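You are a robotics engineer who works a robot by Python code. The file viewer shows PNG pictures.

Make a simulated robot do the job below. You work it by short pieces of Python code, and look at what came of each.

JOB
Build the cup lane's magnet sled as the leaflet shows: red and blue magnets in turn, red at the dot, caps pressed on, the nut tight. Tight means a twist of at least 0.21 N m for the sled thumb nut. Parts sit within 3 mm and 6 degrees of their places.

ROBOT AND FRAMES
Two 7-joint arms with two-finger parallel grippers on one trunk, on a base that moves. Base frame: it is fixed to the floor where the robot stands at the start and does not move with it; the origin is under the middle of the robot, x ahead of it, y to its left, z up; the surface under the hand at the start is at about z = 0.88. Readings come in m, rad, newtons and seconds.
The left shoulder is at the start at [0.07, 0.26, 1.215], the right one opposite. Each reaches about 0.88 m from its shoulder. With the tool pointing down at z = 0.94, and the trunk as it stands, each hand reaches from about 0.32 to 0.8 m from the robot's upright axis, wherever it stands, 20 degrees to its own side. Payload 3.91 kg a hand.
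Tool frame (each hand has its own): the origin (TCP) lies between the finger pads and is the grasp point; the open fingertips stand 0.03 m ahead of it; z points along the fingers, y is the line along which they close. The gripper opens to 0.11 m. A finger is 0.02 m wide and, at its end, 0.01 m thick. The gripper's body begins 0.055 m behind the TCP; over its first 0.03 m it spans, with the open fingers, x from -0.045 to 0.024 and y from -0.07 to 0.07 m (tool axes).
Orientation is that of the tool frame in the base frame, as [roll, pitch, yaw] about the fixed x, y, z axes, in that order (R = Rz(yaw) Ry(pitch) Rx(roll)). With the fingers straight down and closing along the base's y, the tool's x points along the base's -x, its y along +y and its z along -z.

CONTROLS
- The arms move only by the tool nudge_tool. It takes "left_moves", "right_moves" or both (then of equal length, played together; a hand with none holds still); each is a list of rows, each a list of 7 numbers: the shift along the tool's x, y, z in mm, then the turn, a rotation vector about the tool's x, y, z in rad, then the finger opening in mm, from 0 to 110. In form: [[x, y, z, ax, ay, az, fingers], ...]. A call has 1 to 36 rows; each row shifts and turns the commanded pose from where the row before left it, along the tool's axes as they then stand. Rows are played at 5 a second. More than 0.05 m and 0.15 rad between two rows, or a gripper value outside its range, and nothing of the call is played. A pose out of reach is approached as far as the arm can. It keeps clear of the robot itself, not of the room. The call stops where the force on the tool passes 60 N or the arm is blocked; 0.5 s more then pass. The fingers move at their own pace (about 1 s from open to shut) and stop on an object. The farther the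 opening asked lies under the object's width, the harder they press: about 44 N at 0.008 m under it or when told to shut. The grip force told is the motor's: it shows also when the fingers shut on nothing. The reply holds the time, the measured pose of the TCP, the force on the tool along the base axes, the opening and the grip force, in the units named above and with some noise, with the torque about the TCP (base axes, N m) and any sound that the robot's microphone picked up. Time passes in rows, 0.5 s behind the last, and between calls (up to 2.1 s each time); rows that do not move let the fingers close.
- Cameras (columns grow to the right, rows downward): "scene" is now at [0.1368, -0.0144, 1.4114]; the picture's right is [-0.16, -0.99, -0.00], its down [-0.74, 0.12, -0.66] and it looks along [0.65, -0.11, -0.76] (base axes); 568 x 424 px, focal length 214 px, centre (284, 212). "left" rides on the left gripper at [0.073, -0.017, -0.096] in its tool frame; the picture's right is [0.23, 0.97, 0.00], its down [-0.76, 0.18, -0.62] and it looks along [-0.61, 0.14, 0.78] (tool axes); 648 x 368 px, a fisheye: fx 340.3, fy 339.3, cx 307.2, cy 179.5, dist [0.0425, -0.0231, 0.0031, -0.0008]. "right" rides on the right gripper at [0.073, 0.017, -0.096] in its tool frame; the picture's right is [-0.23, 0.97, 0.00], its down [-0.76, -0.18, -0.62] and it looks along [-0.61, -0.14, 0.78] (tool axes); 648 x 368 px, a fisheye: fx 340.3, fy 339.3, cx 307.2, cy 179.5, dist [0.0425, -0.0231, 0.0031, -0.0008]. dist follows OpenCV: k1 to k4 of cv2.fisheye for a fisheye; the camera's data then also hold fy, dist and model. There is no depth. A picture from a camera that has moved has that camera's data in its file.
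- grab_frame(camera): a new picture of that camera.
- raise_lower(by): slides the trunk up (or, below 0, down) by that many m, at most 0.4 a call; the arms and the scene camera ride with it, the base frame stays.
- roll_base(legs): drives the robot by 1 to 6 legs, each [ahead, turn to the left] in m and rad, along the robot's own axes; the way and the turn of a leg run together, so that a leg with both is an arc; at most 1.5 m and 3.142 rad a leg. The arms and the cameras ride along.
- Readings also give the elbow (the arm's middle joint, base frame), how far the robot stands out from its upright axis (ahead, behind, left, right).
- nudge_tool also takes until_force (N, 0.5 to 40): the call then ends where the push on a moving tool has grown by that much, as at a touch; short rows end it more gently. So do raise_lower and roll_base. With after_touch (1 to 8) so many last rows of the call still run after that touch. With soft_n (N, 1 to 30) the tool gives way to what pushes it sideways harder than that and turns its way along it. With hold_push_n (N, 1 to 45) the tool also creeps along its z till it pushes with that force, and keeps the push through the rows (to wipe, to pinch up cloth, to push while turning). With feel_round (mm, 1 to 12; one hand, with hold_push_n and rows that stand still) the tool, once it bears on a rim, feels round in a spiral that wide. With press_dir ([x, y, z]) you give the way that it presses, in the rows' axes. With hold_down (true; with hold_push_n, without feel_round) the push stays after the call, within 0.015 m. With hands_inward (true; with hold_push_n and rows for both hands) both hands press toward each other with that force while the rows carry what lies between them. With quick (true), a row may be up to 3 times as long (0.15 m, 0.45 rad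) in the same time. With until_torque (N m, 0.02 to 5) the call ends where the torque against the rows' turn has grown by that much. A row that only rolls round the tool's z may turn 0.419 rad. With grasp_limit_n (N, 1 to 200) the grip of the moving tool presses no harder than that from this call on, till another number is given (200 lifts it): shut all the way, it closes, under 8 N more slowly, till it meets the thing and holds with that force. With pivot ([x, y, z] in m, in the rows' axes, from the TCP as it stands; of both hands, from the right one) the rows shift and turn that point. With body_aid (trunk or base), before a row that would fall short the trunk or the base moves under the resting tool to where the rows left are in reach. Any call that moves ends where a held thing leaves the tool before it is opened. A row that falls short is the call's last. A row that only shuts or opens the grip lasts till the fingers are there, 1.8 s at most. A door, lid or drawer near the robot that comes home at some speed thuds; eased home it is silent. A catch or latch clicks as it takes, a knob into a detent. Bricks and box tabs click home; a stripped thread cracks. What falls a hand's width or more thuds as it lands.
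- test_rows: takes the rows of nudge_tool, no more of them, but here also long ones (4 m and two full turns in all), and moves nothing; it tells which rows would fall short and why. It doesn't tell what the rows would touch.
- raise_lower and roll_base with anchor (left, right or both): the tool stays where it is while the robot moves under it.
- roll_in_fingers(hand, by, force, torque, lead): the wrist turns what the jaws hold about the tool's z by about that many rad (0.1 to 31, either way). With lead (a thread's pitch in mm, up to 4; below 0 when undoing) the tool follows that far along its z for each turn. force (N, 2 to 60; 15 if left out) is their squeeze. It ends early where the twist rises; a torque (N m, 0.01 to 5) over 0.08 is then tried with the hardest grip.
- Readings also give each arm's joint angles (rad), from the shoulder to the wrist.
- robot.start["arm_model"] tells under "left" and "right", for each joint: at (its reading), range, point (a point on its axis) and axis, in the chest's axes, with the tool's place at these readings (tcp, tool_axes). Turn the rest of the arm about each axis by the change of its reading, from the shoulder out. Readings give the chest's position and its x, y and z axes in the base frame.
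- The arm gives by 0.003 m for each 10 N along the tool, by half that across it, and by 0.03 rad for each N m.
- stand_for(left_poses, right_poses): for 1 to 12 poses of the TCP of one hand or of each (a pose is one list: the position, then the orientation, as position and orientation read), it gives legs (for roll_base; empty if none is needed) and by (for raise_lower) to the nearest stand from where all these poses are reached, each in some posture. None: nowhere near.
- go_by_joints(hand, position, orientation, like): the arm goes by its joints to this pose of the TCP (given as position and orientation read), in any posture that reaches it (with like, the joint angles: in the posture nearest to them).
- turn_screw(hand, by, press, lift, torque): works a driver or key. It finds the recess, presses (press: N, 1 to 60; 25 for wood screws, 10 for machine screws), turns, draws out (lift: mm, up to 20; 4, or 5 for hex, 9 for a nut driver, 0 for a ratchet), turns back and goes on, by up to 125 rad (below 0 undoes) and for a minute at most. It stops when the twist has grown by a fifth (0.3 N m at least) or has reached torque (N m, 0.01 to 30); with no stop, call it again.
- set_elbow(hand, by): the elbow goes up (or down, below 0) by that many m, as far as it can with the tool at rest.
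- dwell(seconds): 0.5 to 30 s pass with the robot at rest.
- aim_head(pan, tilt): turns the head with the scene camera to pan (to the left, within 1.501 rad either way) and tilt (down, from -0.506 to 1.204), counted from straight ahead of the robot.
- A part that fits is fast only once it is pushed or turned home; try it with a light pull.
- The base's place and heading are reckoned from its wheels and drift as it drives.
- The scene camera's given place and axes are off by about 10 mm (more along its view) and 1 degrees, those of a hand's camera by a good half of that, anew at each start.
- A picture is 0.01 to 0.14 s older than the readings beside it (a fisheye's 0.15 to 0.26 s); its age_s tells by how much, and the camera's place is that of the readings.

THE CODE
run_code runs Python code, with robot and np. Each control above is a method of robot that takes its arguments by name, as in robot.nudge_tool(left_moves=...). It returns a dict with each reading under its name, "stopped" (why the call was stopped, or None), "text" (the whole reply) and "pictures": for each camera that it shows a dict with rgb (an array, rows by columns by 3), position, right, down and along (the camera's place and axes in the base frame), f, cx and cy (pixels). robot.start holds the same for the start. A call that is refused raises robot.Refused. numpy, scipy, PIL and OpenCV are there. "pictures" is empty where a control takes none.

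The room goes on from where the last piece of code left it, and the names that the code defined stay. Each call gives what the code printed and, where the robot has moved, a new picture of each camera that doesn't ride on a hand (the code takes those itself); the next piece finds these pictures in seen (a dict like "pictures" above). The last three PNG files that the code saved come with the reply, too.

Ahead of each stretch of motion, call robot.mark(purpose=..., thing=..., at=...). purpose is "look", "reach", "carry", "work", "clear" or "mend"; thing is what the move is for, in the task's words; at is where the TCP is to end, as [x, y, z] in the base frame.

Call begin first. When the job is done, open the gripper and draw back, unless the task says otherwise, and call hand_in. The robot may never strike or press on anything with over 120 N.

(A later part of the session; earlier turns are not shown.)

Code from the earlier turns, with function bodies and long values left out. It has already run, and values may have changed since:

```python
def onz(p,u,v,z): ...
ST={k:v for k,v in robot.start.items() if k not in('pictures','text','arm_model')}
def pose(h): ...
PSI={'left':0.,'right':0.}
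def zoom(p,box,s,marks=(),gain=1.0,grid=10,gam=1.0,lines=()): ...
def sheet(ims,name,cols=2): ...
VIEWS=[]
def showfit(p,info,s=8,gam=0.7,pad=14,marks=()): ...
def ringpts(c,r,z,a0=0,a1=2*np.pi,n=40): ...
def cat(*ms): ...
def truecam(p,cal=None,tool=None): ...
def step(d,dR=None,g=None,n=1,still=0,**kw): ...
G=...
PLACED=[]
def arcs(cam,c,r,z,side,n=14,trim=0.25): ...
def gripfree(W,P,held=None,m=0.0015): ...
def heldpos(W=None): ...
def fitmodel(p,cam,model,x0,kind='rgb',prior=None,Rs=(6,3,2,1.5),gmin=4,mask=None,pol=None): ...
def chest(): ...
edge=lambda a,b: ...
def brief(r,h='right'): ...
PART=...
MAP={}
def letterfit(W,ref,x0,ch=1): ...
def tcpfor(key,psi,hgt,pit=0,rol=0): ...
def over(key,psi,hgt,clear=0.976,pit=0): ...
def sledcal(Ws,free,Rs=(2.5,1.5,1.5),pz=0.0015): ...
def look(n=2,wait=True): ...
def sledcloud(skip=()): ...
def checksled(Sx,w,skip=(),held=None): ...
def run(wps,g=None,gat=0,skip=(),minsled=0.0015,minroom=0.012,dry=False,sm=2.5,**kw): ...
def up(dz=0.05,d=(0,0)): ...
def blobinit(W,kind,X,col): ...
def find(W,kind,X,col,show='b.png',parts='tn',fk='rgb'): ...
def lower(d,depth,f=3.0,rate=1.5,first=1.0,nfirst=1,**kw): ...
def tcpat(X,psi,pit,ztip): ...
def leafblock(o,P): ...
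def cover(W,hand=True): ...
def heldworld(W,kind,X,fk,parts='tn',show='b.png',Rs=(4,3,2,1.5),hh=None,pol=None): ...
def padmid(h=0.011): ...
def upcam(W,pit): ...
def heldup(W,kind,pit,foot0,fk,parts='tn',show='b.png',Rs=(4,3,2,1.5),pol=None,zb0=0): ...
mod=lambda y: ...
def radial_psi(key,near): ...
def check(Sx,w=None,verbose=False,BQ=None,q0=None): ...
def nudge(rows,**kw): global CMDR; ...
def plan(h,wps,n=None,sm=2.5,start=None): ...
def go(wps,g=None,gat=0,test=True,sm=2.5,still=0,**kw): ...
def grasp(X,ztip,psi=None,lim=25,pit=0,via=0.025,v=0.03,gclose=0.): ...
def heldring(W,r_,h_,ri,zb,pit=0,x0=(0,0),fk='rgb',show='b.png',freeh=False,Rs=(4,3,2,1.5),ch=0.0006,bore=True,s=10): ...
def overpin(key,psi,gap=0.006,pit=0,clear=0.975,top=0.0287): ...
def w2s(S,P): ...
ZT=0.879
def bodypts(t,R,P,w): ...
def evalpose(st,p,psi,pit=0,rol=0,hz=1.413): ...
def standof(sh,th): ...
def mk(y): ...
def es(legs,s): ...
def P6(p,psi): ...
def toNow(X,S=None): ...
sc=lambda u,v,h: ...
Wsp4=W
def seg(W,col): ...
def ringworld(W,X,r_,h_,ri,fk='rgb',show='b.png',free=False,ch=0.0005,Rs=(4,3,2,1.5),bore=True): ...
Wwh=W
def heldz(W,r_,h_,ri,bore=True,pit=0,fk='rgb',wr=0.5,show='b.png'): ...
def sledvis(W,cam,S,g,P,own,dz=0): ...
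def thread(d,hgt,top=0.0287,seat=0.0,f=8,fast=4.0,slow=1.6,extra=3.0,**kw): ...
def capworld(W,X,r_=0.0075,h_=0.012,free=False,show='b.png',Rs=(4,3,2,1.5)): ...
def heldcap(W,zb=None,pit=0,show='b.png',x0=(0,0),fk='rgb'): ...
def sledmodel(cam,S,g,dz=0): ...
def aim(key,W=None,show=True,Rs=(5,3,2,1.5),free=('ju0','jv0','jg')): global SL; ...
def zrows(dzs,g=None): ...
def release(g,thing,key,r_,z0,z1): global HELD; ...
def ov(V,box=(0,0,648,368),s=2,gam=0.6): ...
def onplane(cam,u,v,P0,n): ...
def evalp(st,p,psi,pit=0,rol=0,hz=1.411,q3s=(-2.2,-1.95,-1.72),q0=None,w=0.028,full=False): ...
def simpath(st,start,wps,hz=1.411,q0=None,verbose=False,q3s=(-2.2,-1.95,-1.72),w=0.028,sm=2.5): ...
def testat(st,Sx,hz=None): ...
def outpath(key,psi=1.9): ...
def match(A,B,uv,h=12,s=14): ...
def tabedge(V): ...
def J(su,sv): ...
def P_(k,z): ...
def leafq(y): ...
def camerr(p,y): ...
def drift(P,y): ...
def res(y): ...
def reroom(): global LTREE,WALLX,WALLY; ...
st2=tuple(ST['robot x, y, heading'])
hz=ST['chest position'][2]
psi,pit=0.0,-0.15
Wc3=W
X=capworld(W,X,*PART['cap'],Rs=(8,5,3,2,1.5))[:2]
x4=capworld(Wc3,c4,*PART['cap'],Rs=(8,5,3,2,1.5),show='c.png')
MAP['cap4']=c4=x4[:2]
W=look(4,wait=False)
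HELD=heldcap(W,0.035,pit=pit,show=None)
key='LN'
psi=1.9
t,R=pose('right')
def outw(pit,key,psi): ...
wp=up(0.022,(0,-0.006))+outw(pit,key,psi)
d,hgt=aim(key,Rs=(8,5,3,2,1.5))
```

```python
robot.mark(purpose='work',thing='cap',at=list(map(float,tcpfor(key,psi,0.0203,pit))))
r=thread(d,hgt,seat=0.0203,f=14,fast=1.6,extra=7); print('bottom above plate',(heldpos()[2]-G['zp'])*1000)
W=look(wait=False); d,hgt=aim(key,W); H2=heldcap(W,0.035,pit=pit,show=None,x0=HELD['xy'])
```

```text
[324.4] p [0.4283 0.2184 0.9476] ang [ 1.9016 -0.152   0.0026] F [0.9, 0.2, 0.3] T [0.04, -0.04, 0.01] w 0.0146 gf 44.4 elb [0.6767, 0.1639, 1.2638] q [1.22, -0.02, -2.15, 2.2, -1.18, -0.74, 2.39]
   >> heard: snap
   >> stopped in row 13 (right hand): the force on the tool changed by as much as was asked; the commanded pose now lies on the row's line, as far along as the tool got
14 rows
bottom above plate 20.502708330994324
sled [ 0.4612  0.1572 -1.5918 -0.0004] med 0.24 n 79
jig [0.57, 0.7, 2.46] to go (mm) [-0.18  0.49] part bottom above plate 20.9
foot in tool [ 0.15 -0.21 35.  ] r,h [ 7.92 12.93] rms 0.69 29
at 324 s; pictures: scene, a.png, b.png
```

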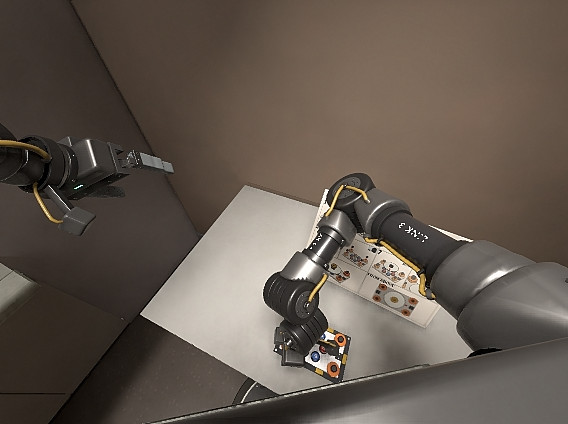

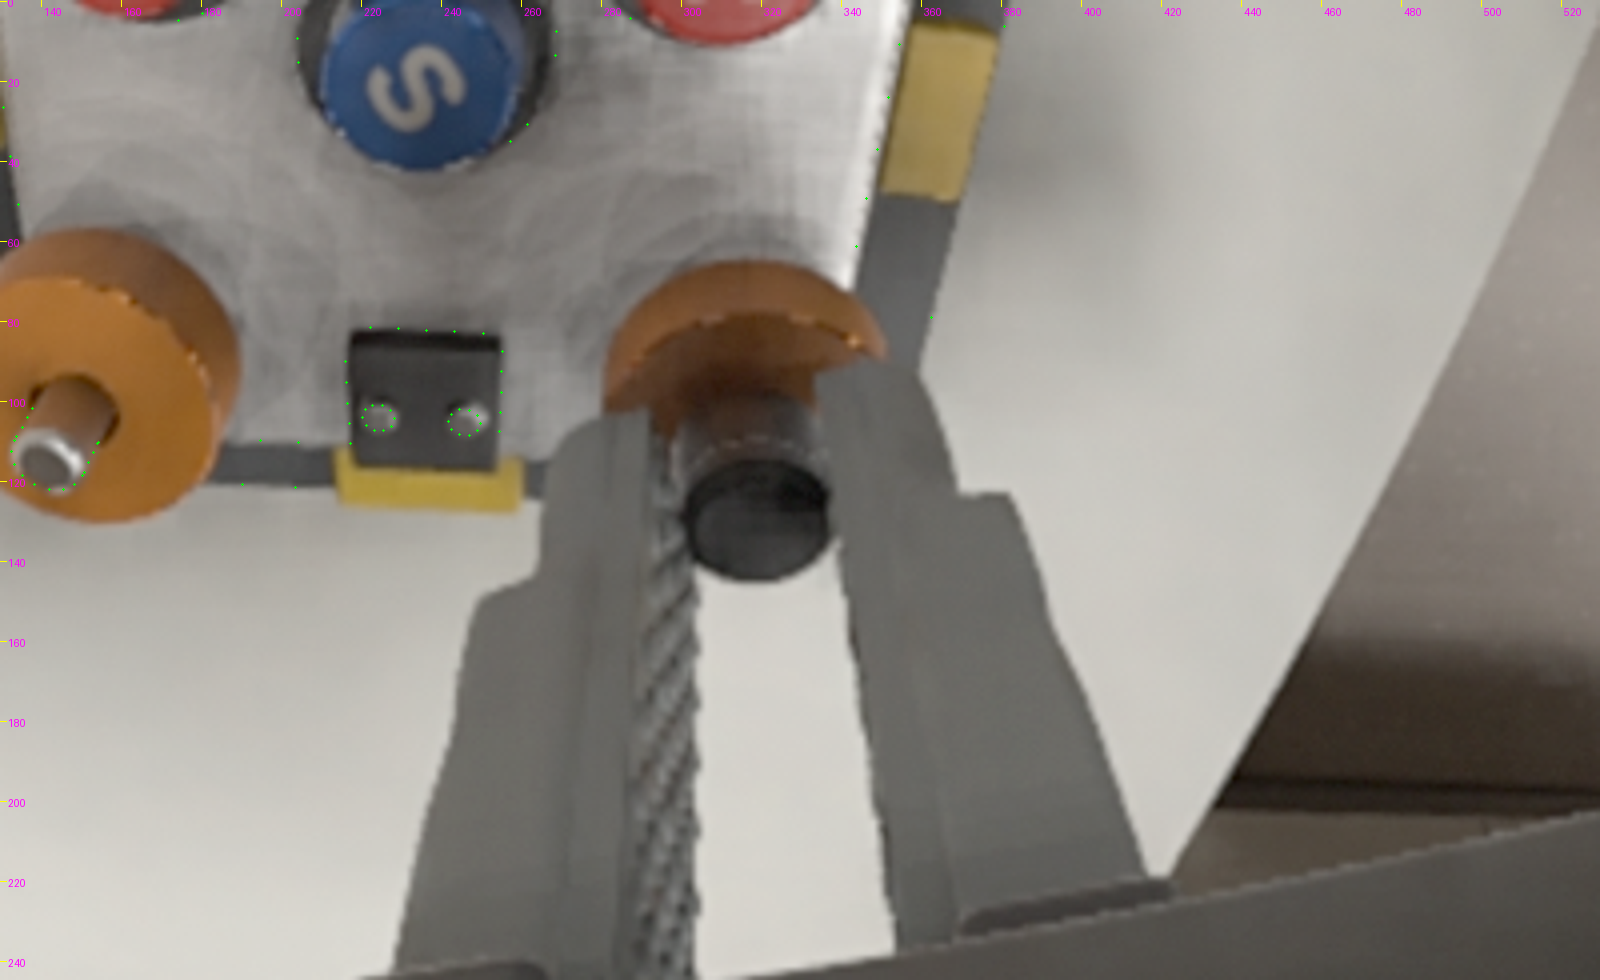

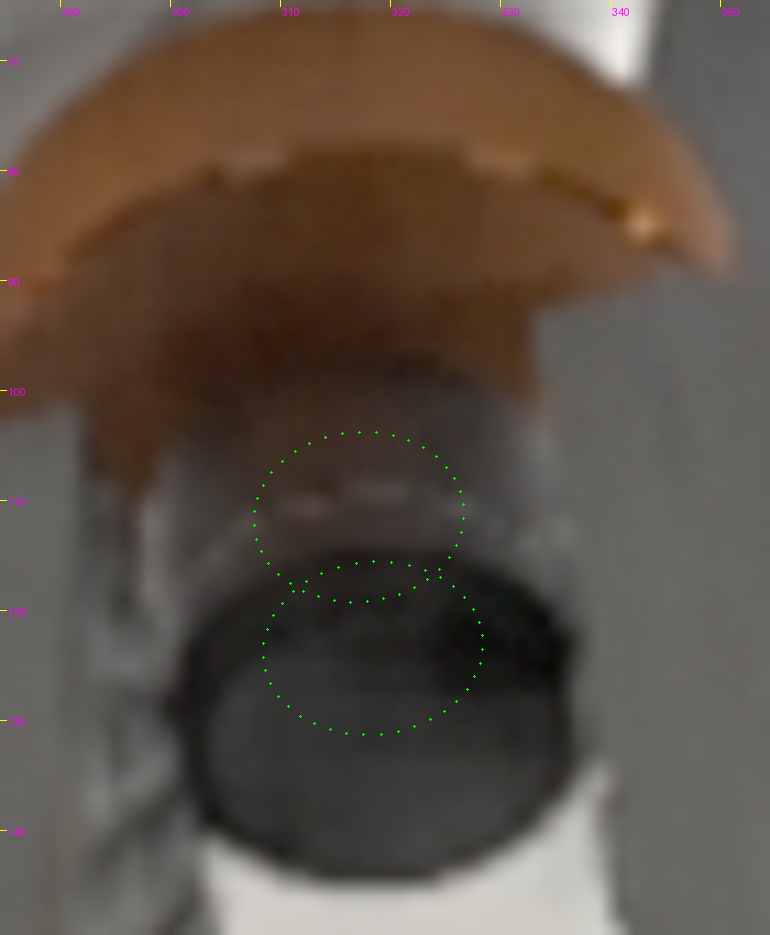

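```python
r=nudge(zrows([1.3,0,0,0])); brief(r); print(r['right_mean force'])
psi4,pit4=0.05,-0.05; t,R=pose('right'); HELD_=HELD; HELD=None
wp4=up(0.03)+[dict(p=[0.5,0.205,0.978],psi=1.85,pit=-0.12),dict(p=[0.57,0.13,0.977],psi=1.75,pit=-0.1),dict(p=[0.603,-0.05,0.96],psi=1.5,pit=-0.1),dict(p=[0.595,-0.2,0.958],psi=1.15,pit=-0.1),dict(p=[0.68,-0.275,0.958],psi=0.7,pit=-0.08),dict(p=[0.835,-0.283,0.955],psi=0.2,pit=-0.06),dict(p=[0.912,-0.19,0.947],psi=0.05,pit=pit4),dict(p=[0.919,-0.05,0.94],psi=0.05,pit=pit4),dict(p=tcpat(c4,psi4,pit4,0.026),psi=psi4,pit=pit4,v=0.033)]
Sx=simpath(st2,(t,PSI['right'],pit),wp4,hz=hz,q0=np.array(ST['right_joint angles']),q3s=(-2.2,-1.95,-1.7),verbose=True)
HELD=HELD_
```

```text
[325.2] p [0.4279 0.218  0.9481] ang [ 1.9036 -0.152   0.0026] F [1.2, -0.3, -5.4] T [0.01, -0.01, 0.04] w 0.0146 gf 43.5 elb [0.6758, 0.1671, 1.265] q [1.22, -0.03, -2.15, 2.2, -1.19, -0.74, 2.4]
[1.0, 0.26, -4.09]
0 [ 0.428  0.218  0.953  1.9   -0.15 ] [ 1.25 -0.05 -2.17  2.23 -1.18 -0.73  2.46] 0.0 0.108 0.231 [0.68 0.18 1.27]
1 [ 0.432  0.217  0.964  1.897 -0.149] [ 1.29 -0.06 -2.17  2.27 -1.18 -0.71  2.5 ] 0.0 0.116 0.228 [0.68 0.18 1.29]
2 [ 0.451  0.214  0.975  1.884 -0.141] [ 1.33 -0.01 -2.16  2.29 -1.18 -0.67  2.48] 0.0 0.114 0.212 [0.69 0.17 1.3 ]
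3 [ 0.483  0.204  0.978  1.859 -0.128] [ 1.33  0.12 -2.1   2.3  -1.19 -0.64  2.38] 0.0 0.098 0.186 [0.72 0.13 1.3 ]
4 [ 0.515  0.186  0.978  1.826 -0.116] [ 1.32  0.26 -2.06  2.3  -1.2  -0.63  2.27] 0.0 0.083 0.164 [0.74 0.08 1.3 ]
5 [ 0.542  0.159  0.977  1.789 -0.108] [ 1.3   0.41 -2.03  2.32 -1.21 -0.63  2.18] 0.0 0.074 0.149 [0.76 0.03 1.3 ]
6 [ 0.563  0.128  0.976  1.747 -0.103] [ 1.27  0.55 -2.    2.34 -1.2  -0.65  2.09] 0.0 0.069 0.143 [ 0.76 -0.02  1.3 ]
7 [ 0.576  0.093  0.973  1.699 -0.1  ] [ 1.21  0.7  -1.95  2.37 -1.22 -0.67  2.01] 0.0 0.062 0.146 [ 0.76 -0.08  1.29]
8 [ 0.584  0.055  0.97   1.646 -0.1  ] [ 1.17  0.84 -1.95  2.39 -1.16 -0.71  1.91] 0.0 0.057 0.155 [ 0.75 -0.14  1.29]
9 [ 0.591  0.017  0.966  1.593 -0.1  ] [ 1.14  0.99 -1.95  2.39 -1.06 -0.72  1.76] 0.0 0.056 0.171 [ 0.73 -0.19  1.3 ]
10 [ 0.597 -0.021  0.963  1.538 -0.1  ] [ 1.09  1.15 -1.95  2.38 -0.95 -0.72  1.59] 0.0 0.045 0.196 [ 0.71 -0.25  1.31]
11 [ 0.601 -0.059  0.961  1.47  -0.1  ] [ 1.04  1.29 -1.95  2.36 -0.82 -0.69  1.44] 0.0 0.039 0.224 [ 0.68 -0.29  1.33]
12 [ 0.6   -0.098  0.959  1.388 -0.1  ] [ 0.98  1.43 -1.95  2.34 -0.69 -0.66  1.32] 0.0 0.036 0.255 [ 0.65 -0.33  1.35]
13 [ 0.598 -0.137  0.959  1.297 -0.1  ] [ 0.9   1.54 -1.95  2.31 -0.55 -0.61  1.22] 0.0 0.031 0.284 [ 0.62 -0.35  1.37]
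14 [ 0.599 -0.174  0.958  1.203 -0.099] [ 0.83  1.63 -1.95  2.26 -0.44 -0.54  1.17] 0.0 0.029 0.306 [ 0.6  -0.37  1.4 ]
15 [ 0.609 -0.206  0.958  1.094 -0.097] [ 0.81  1.69 -1.95  2.2  -0.39 -0.45  1.19] 0.0 0.05 0.299 [ 0.59 -0.38  1.41]
16 [ 0.629 -0.23   0.958  0.969 -0.092] [ 0.85  1.72 -1.95  2.12 -0.42 -0.37  1.28] 0.0 0.066 0.279 [ 0.58 -0.38  1.42]
17 [ 0.654 -0.252  0.958  0.838 -0.086] [ 0.9   1.73 -1.95  2.04 -0.46 -0.29  1.38] 0.0 0.065 0.255 [ 0.57 -0.38  1.42]
18 [ 0.683 -0.268  0.958  0.709 -0.081] [ 0.97  1.72 -1.95  1.94 -0.53 -0.21  1.49] 0.0 0.05 0.229 [ 0.58 -0.38  1.41]
19 [ 0.717 -0.276  0.957  0.581 -0.075] [ 1.05  1.69 -1.95  1.84 -0.61 -0.15  1.6 ] 0.0 0.041 0.198 [ 0.59 -0.38  1.41]
20 [ 0.756 -0.279  0.957  0.456 -0.07 ] [ 1.12  1.63 -1.95  1.72 -0.68 -0.09  1.71] 0.0 0.043 0.165 [ 0.6  -0.37  1.4 ]
21 [ 0.794 -0.281  0.956  0.332 -0.065] [ 1.18  1.56 -1.95  1.58 -0.74 -0.03  1.81] 0.0 0.064 0.131 [ 0.62 -0.35  1.38]
22 [ 0.829 -0.273  0.954  0.229 -0.061] [ 1.21  1.48 -1.95  1.46 -0.78  0.02  1.91] 0.0 0.063 0.102 [ 0.65 -0.34  1.38]
23 [ 0.858 -0.254  0.952  0.155 -0.057] [ 1.24  1.4  -1.95  1.37 -0.82  0.05  1.99] 0.0 0.057 0.077 [ 0.67 -0.31  1.37]
24 [ 0.883 -0.224  0.95   0.106 -0.054] [ 1.26  1.3  -1.95  1.29 -0.85  0.07  2.07] 0.0 0.051 0.054 [ 0.69 -0.29  1.36]
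25 [ 0.903 -0.192  0.948  0.069 -0.051] [ 1.28  1.22 -1.95  1.24 -0.87  0.08  2.14] 0.0 0.048 0.037 [ 0.71 -0.26  1.35]
26 [ 0.913 -0.157  0.945  0.052 -0.05 ] [ 1.29  1.15 -1.95  1.22 -0.89  0.07  2.21] 0.0 0.054 0.028 [ 0.72 -0.24  1.35]
27 [ 0.916 -0.118  0.943  0.05  -0.05 ] [ 1.3   1.08 -1.95  1.23 -0.91  0.04  2.28] 0.0 0.031 0.025 [ 0.74 -0.22  1.34]
28 [ 0.917 -0.08   0.942  0.05  -0.05 ] [ 1.31  1.01 -1.95  1.24 -0.93  0.02  2.35] 0.0 0.024 0.024 [ 0.75 -0.19  1.34]
29 [ 0.918 -0.044  0.94   0.05  -0.05 ] [ 1.32  0.95 -1.95  1.23 -0.94  0.01  2.41] 0.0 0.037 0.023 [ 0.75 -0.17  1.34]
30 [ 0.918 -0.01   0.939  0.05  -0.05 ] [ 1.33  0.88 -1.95  1.22 -0.95  0.    2.46] 0.0 0.047 0.023 [ 0.76 -0.14  1.33]
31 [ 0.917  0.022  0.938  0.05  -0.05 ] [ 1.33  0.82 -1.95  1.19 -0.97 -0.    2.5 ] 0.0 0.043 0.024 [ 0.77 -0.12  1.33]
32 [ 0.916  0.054  0.937  0.05  -0.05 ] [ 1.33  0.75 -1.95  1.16 -0.98  0.    2.54] 0.0 0.038 0.025 [ 0.77 -0.09  1.33]
33 [ 0.915  0.084  0.936  0.05  -0.05 ] [ 1.33  0.68 -1.95  1.12 -0.99  0.01  2.57] 0.0 0.033 0.026 [ 0.77 -0.07  1.32]
34 [ 0.915  0.103  0.935  0.05  -0.05 ] [ 1.33  0.63 -1.95  1.09 -1.    0.02  2.59] 0.0 0.03 0.026 [ 0.77 -0.05  1.32]
35 [ 0.915  0.109  0.935  0.05  -0.05 ] [ 1.33  0.62 -1.95  1.07 -1.    0.02  2.59] 0.0 0.028 0.026 [ 0.77 -0.05  1.32]
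{'elbow': (0.057, 8), 'fore': (0.052, 35), 'wrist': (0.029, 35), 'cam': (0.024, 28), 'grip': (0.029, 14), 'wx': (0.023, 29)} q7 1.16 2.73 q4 2.4 ik 0.0 rows 36
at 325 s; pictures: scene
```

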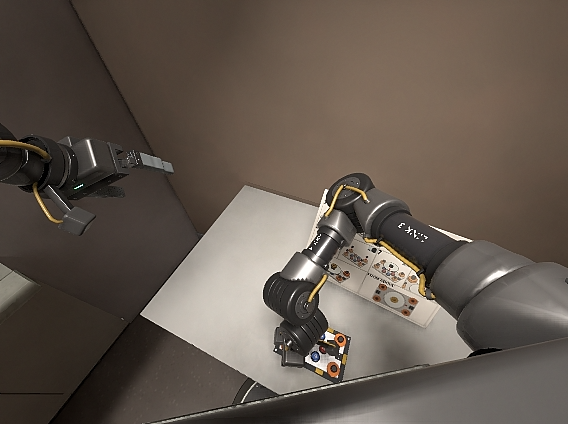

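```python
def release(g,thing,key,r_,z0,z1):
    global HELD
    robot.mark(purpose='clear',thing=thing,at=list(map(float,ST['right_position'])))
    f=ST.get('right_mean force',ST['right_force'])[2] if abs(ST['right_force'][2])>2.5 else 0; r=step([0,0,0.0003*f],g=g); HELD=None; PLACED.append((key,r_,z0,z1)); return r
release(28,'cap','LN',0.008,0.0203,0.0333)
psi,pit=psi4,pit4; X=c4
robot.mark(purpose='reach',thing='cap',at=list(map(float,tcpat(X,psi,pit,0.004))))
wp4[0]=up(0.03)[0]; wp4[-1]['v']=0.035
r=run(wp4,skip=('LN',),minroom=0.015)
W=look(3); Wc4=W; X=capworld(W,X,*PART['cap'],Rs=(8,5,3,2,1.5))[:2]; zoom(W,(0,0,648,368),2,gam=0.6,grid=40).save('a.png')
```

```text
[325.9] p [0.4283 0.218  0.9482] ang [ 1.9036 -0.152   0.0026] F [-0.6, -0.2, 0.2] T [0.0, 0.01, 0.0] w 0.0278 gf 0.1 elb [0.6758, 0.1671, 1.265] q [1.22, -0.03, -2.15, 2.2, -1.18, -0.74, 2.4]
clearance {'leaf': (0.025, 'cam', 27), 'wy': (0.101, 'elbow', 17), 'wx': (0.023, 'grip', 29)} q7 1.16 2.72 ik 0.0 rows 35
sled clearance (0.0244, 'LF', 3.5)
[333.4] p [0.915  0.1078 0.9375] ang [ 0.0496 -0.049  -0.0016] F [0.2, 0.5, -0.5] T [-0.04, 0.01, 0.0] w 0.0278 gf 0.0 elb [0.7655, -0.0484, 1.3091] q [1.27, 0.61, -1.81, 1.02, -1.07, -0.04, 2.52]
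at [0.9175 0.1093] r,h [ 7.92 13.06] rms 0.15 36
at 334 s; pictures: scene, b.png, a.png
```

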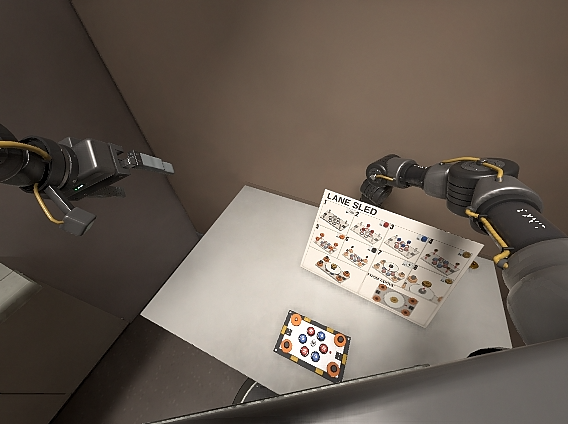

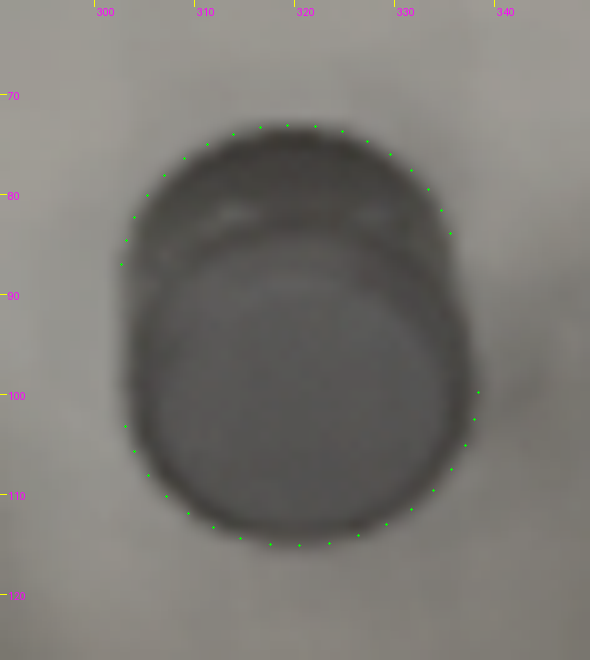

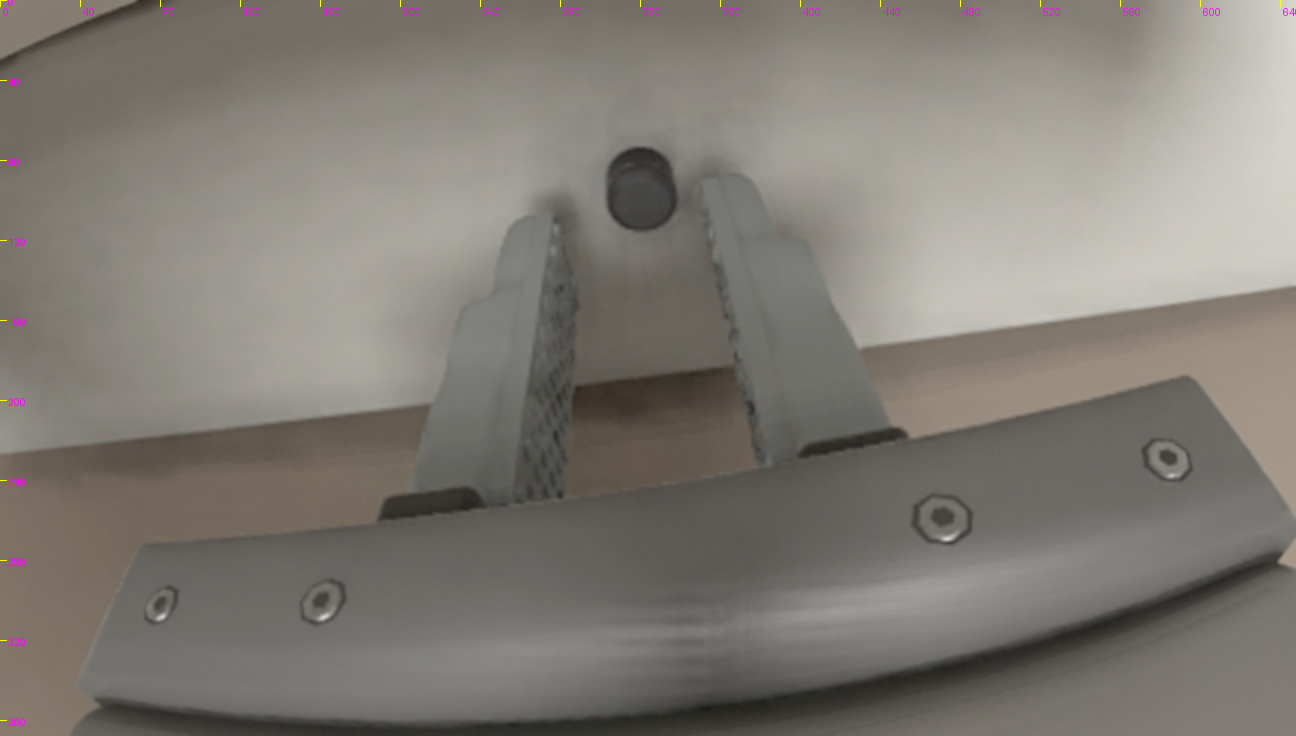

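```python
r=grasp(X,0.0038,pit=pit,via=0.014,lim=45)
W=look(4,wait=False); Wc4b=W; print((pose('right')[0][2]-ZT)/np.cos(pit))
for zb in (0.033,0.034,0.035): HELD=heldcap(W,zb,pit=pit,show='b.png' if zb==0.034 else None)
key='LF'; psi=1.8
wp=up(0.018,(0,-0.008))+[dict(p=[0.919,-0.05,0.94],psi=0.05,pit=pit)]+outw(pit,key,psi)
wp[2]['p']=[0.912,-0.19,0.947]; wp[2]['pit']=pit
Sx=simpath(st2,(pose('right')[0],PSI['right'],pit),wp,hz=hz,q0=np.array(ST['right_joint angles']),q3s=(-2.2,-1.95,-1.7)); Sx=run(wp,dry=True)
```

```text
clearance {'leaf': (0.025, 'cam', 2), 'wy': (0.45, 'elbow', 0), 'wx': (0.025, 'grip', 2)} q7 2.52 2.71 ik 0.0 rows 3
[335.6] p [0.9151 0.1095 0.911 ] ang [ 0.0506 -0.049  -0.0026] F [0.0, -0.4, -0.6] T [0.03, 0.02, 0.01] w 0.0145 gf 43.8 elb [0.7594, -0.0366, 1.2932] q [1.23, 0.57, -1.82, 0.93, -1.02, -0.02, 2.47]
0.032040041709070786
foot in tool [ 0.4  -0.36 32.98] r,h [ 7.97 12.92] rms 0.51 36
foot in tool [-0.17 -0.46 34.01] r,h [ 8.06 12.92] rms 0.52 36
foot in tool [-0.74 -0.55 35.04] r,h [ 8.16 12.92] rms 0.5 36
{'fore': (0.041, 0), 'wrist': (0.028, 0), 'cam': (0.025, 6), 'grip': (0.029, 20), 'wx': (0.023, 2)} q7 1.24 2.71 q4 2.39 ik 0.0 rows 33
clearance {'leaf': (0.025, 'cam', 6), 'wy': (0.104, 'elbow', 16), 'wx': (0.023, 'grip', 4)} q7 1.24 2.7 ik 0.0 rows 33
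sled clearance (0.0045, 'LF', 33.0)
every row is in reach
at 336 s; pictures: scene, b.png
```

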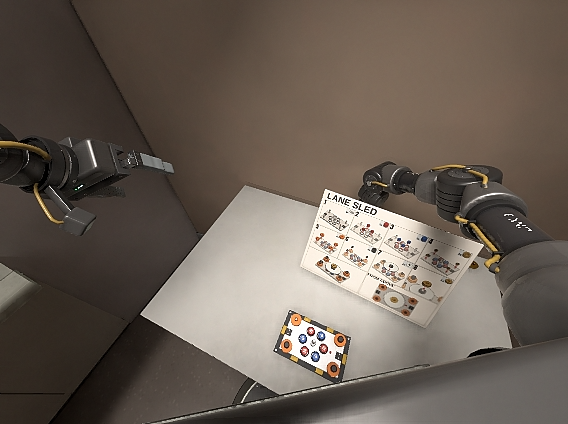

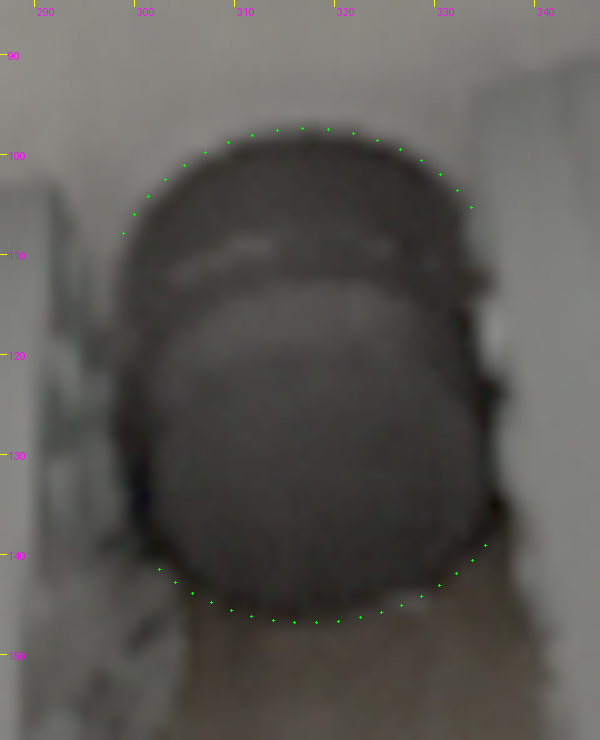

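```python
HELD=heldcap(W,0.0326,pit=pit,show=None)
wp=wp[:-2]+overpin(key,psi,clear=0.976,gap=0.005,pit=pit)
robot.mark(purpose='carry',thing='cap',at=list(map(float,tcpfor(key,psi,0.0203,pit))))
r=run(wp,minroom=0.015)
d,hgt=aim(key); H2=heldcap(VIEWS[-1],0.0326,pit=pit,show=None)
```

```text
foot in tool [ 0.62 -0.33 32.57] r,h [ 7.94 12.91] rms 0.51 36
clearance {'leaf': (0.024, 'cam', 6), 'wy': (0.104, 'elbow', 16), 'wx': (0.023, 'grip', 4)} q7 1.24 2.7 ik 0.0 rows 34
sled clearance (0.0045, 'LF', 34.0)
[342.9] p [0.4991 0.2228 0.9574] ang [ 1.7986 -0.051   0.0016] F [0.7, 0.6, -0.2] T [0.0, -0.02, -0.07] w 0.0145 gf 43.6 elb [0.7125, 0.1315, 1.2918] q [1.29, 0.11, -2.07, 2.13, -1.21, -0.55, 2.32]
sled [ 0.4627  0.1572 -1.5849 -0.0006] med 0.2 n 71
jig [0.1, 0.85, 0.55] to go (mm) [ 0.6  -1.36] part bottom above plate 32.9
foot in tool [ 0.72 -0.17 32.56] r,h [ 7.87 12.92] rms 0.44 36
at 343 s; pictures: scene, a.png, b.png
```

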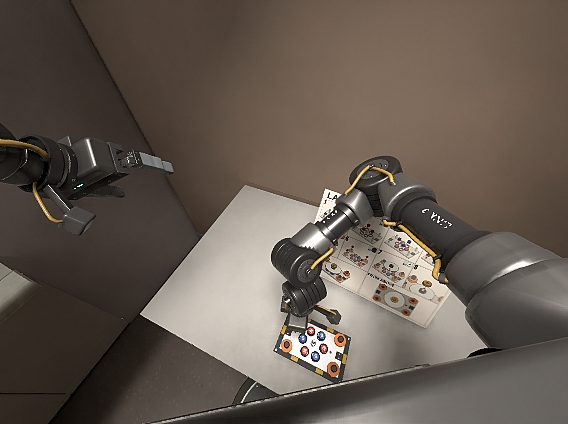

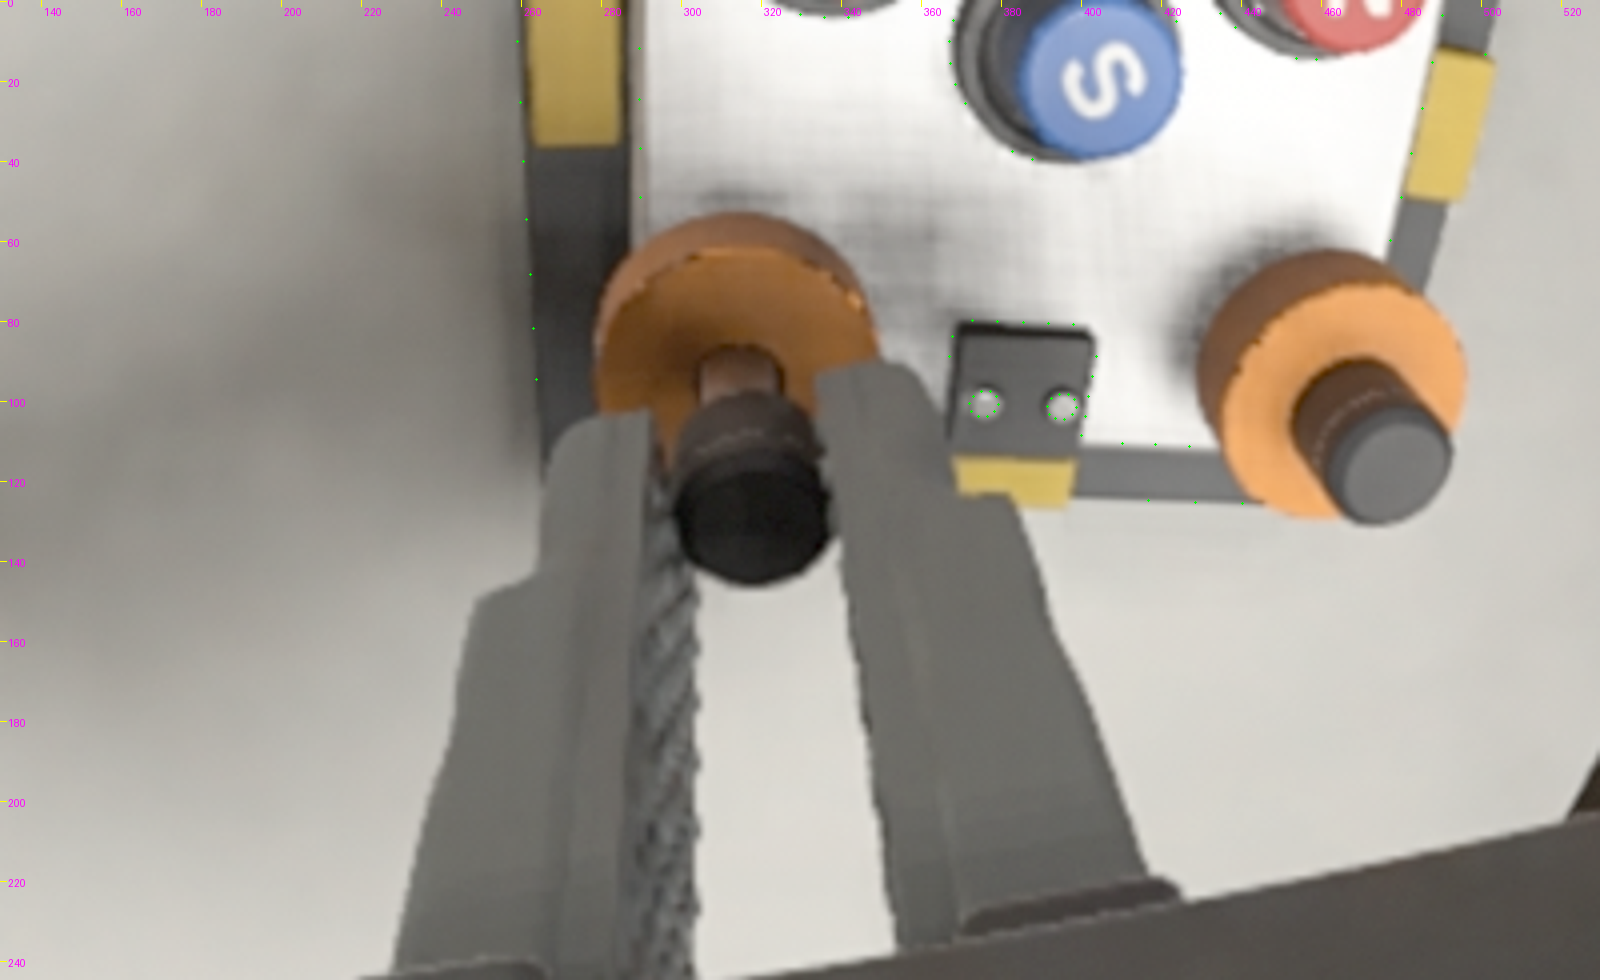

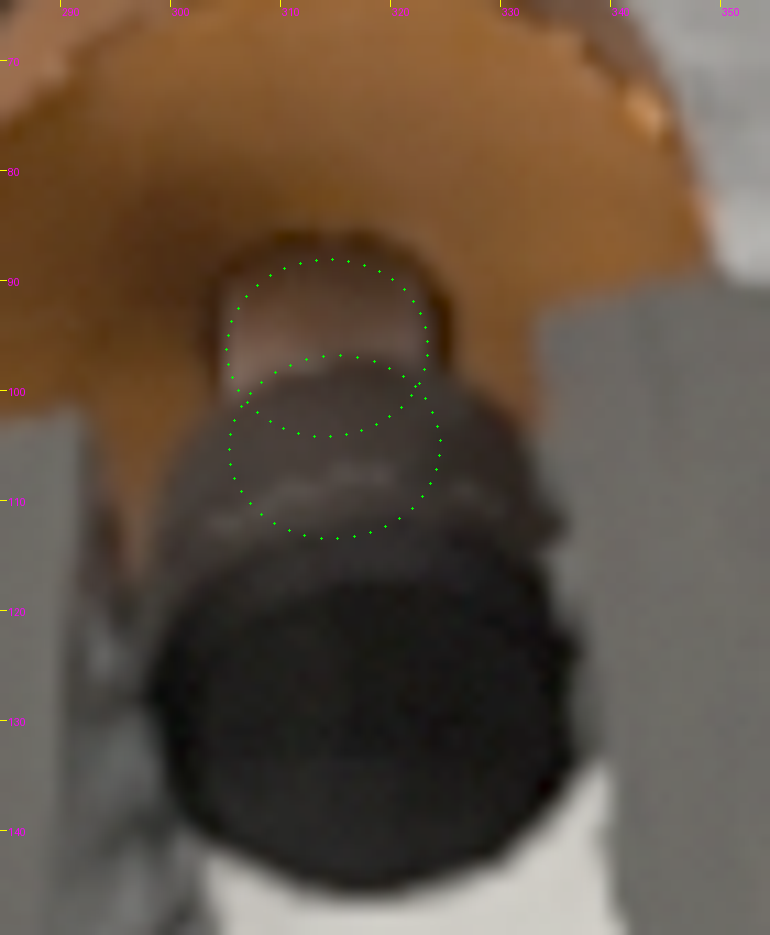

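```python
robot.mark(purpose='work',thing='cap',at=list(map(float,tcpfor(key,psi,0.0203,pit))))
r=thread(d,hgt,seat=0.0203,f=14,fast=1.6,extra=7); print('bottom above plate',(heldpos()[2]-G['zp'])*1000)
W=look(wait=False); d,hgt=aim(key,W); H2=heldcap(W,0.0326,pit=pit,show=None,x0=HELD['xy'])
```

```text
[346.4] p [0.4999 0.2199 0.946 ] ang [ 1.7966 -0.051   0.0006] F [0.2, -0.8, 0.9] T [0.03, 0.01, 0.01] w 0.0145 gf 43.8 elb [0.7127, 0.1268, 1.2826] q [1.26, 0.12, -2.08, 2.1, -1.2, -0.56, 2.27]
   >> heard: snap
   >> stopped in row 13 (right hand): the force on the tool changed by as much as was asked; the commanded pose now lies on the row's line, as far along as the tool got
14 rows
bottom above plate 20.941575632536292
sled [ 0.4624  0.1562 -1.5902 -0.0004] med 0.22 n 69
jig [-0.18, 0.91, 2.4] to go (mm) [-0.3   0.43] part bottom above plate 21.3
foot in tool [ 0.87 -0.1  32.59] r,h [ 8.02 12.91] rms 0.7 28
at 346 s; pictures: scene, a.png, b.png
```

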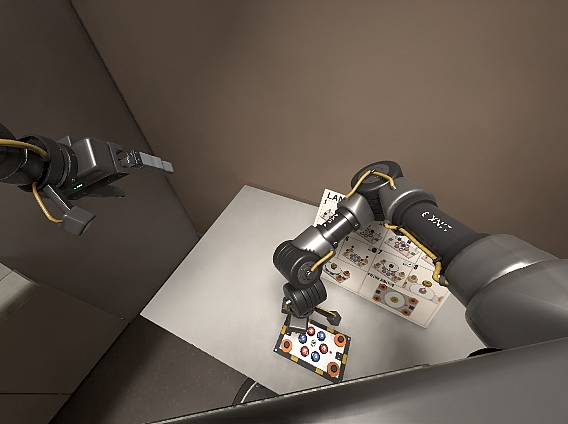

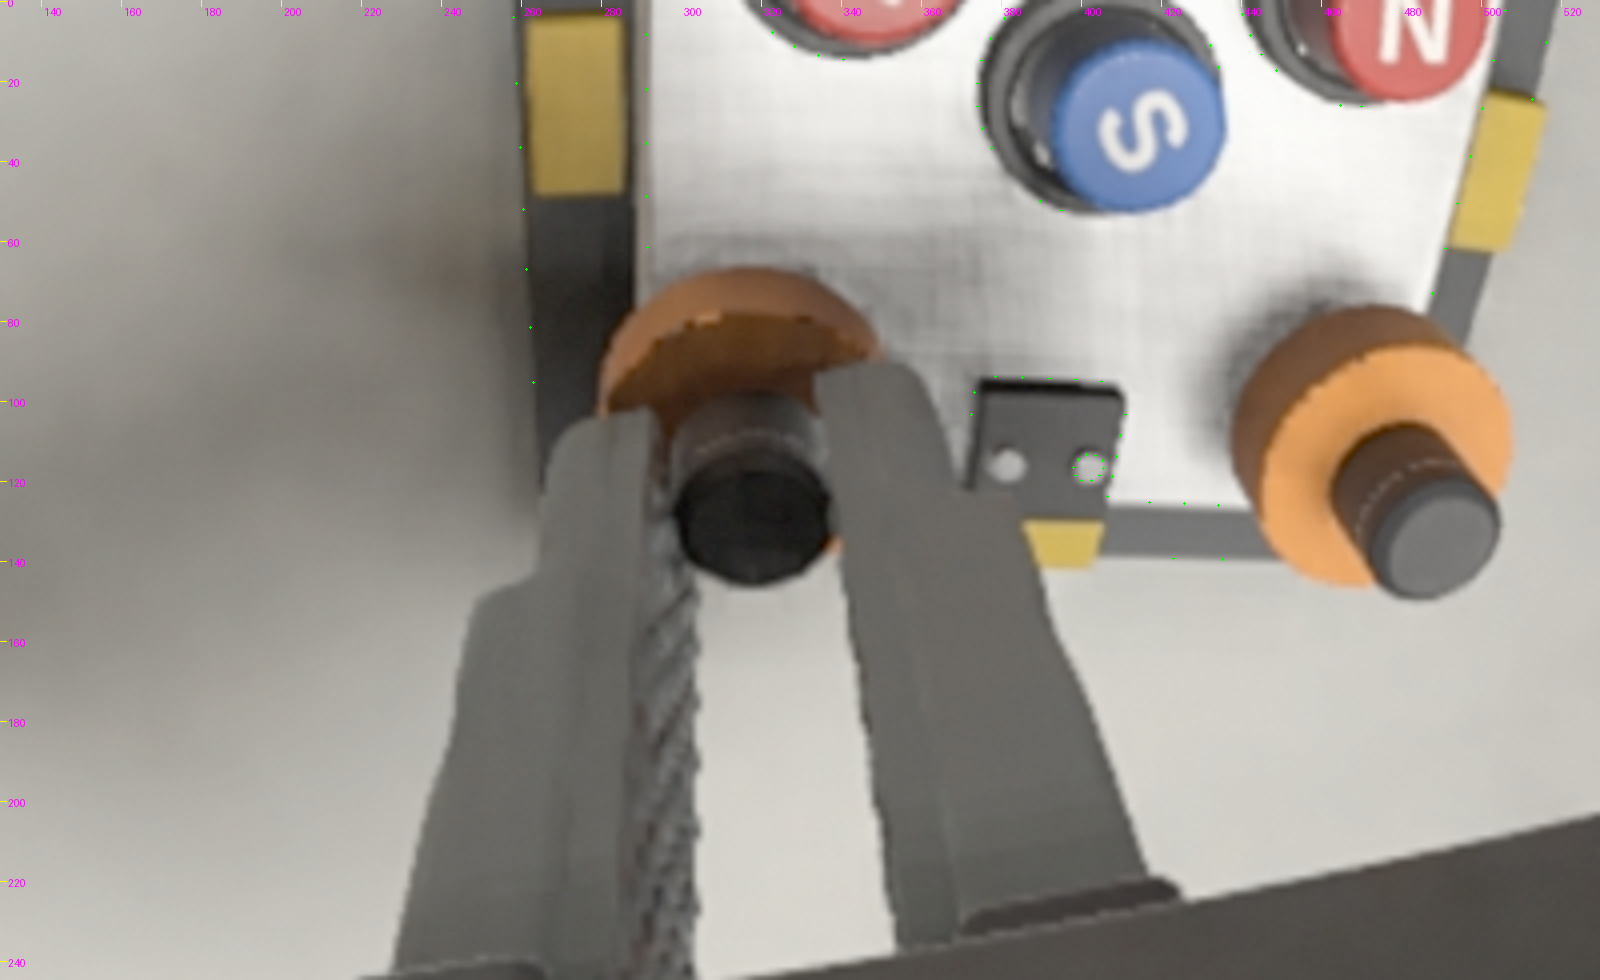

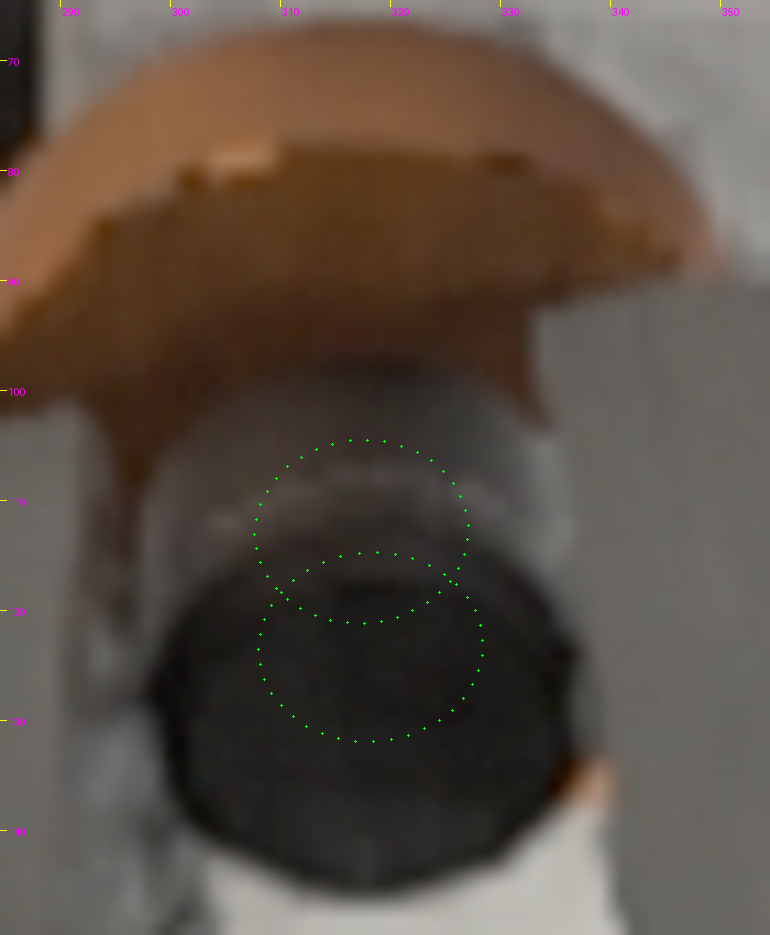

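```python
r=nudge(zrows([1.3,0,0,0])); brief(r); print(r['right_mean force'])
sheet([zoom(Wsp4,(90,95,240,230),6,gam=0.6),zoom(Wwh,(0,20,150,155),6,gam=0.6)],'a.png')
Ws=[Wsp4,Wwh]; cams=[truecam(V) for V in Ws]
def discmodel(cam,c,y):
    # y: R, t, rh, H, rb
    return cat(arcs(cam,c,y[0],ZT+0.0003,'near',n=24,trim=0.1),arcs(cam,c,y[0],ZT+y[1],'far',n=24,trim=0.1),arcs(cam,c,y[2],ZT+y[1],'near',n=14,trim=0.15),arcs(cam,c,y[2],ZT+y[3]-0.0005,'far',n=14,trim=0.15),arcs(cam,c,y[2]-0.0005,ZT+y[3],'near',n=10,trim=0.5),ringpts(c,y[4],ZT+y[3]-0.0003,n=14))
for V,cam,uv in zip(Ws,cams,[(157,178),(39,106)]):
    c=onz(cam,*uv,ZT+0.014)[:2]
    x,inf=fitmodel(V,cam,lambda y:discmodel(cam,y[:2],y[2:]),[*c,0.0435,0.003,0.0117,0.014,0.0045],'rgb',Rs=(5,3,2,1.5),prior=[1,1,0.003,0.002,0.002,0.005,0.002],gmin=2,mask=lambda P:gripfree(V,P))
    print(x[:2].round(4),(x[2:]*1000).round(2),inf['rms'],inf['n']); showfit(V,inf,6,gam=0.6,pad=6).save('b.png' if V is Wsp4 else 'c.png')
```

```text
[347.3] p [0.4999 0.2199 0.946 ] ang [ 1.7966 -0.051   0.0006] F [-1.3, -1.5, -2.7] T [0.02, 0.01, 0.0] w 0.0145 gf 43.4 elb [0.7127, 0.1268, 1.2826] q [1.26, 0.12, -2.08, 2.1, -1.2, -0.56, 2.27]
[-0.3, -0.47, -2.35]
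[ 0.4928 -0.179 ] [43.45  2.34 12.07 12.39  4.51] 0.5691664916317904 88
[ 0.492  -0.1811] [43.54  1.78 12.08 12.15  4.59] 0.5409795234860695 93
at 347 s; pictures: scene, a.png, b.png, c.png
```

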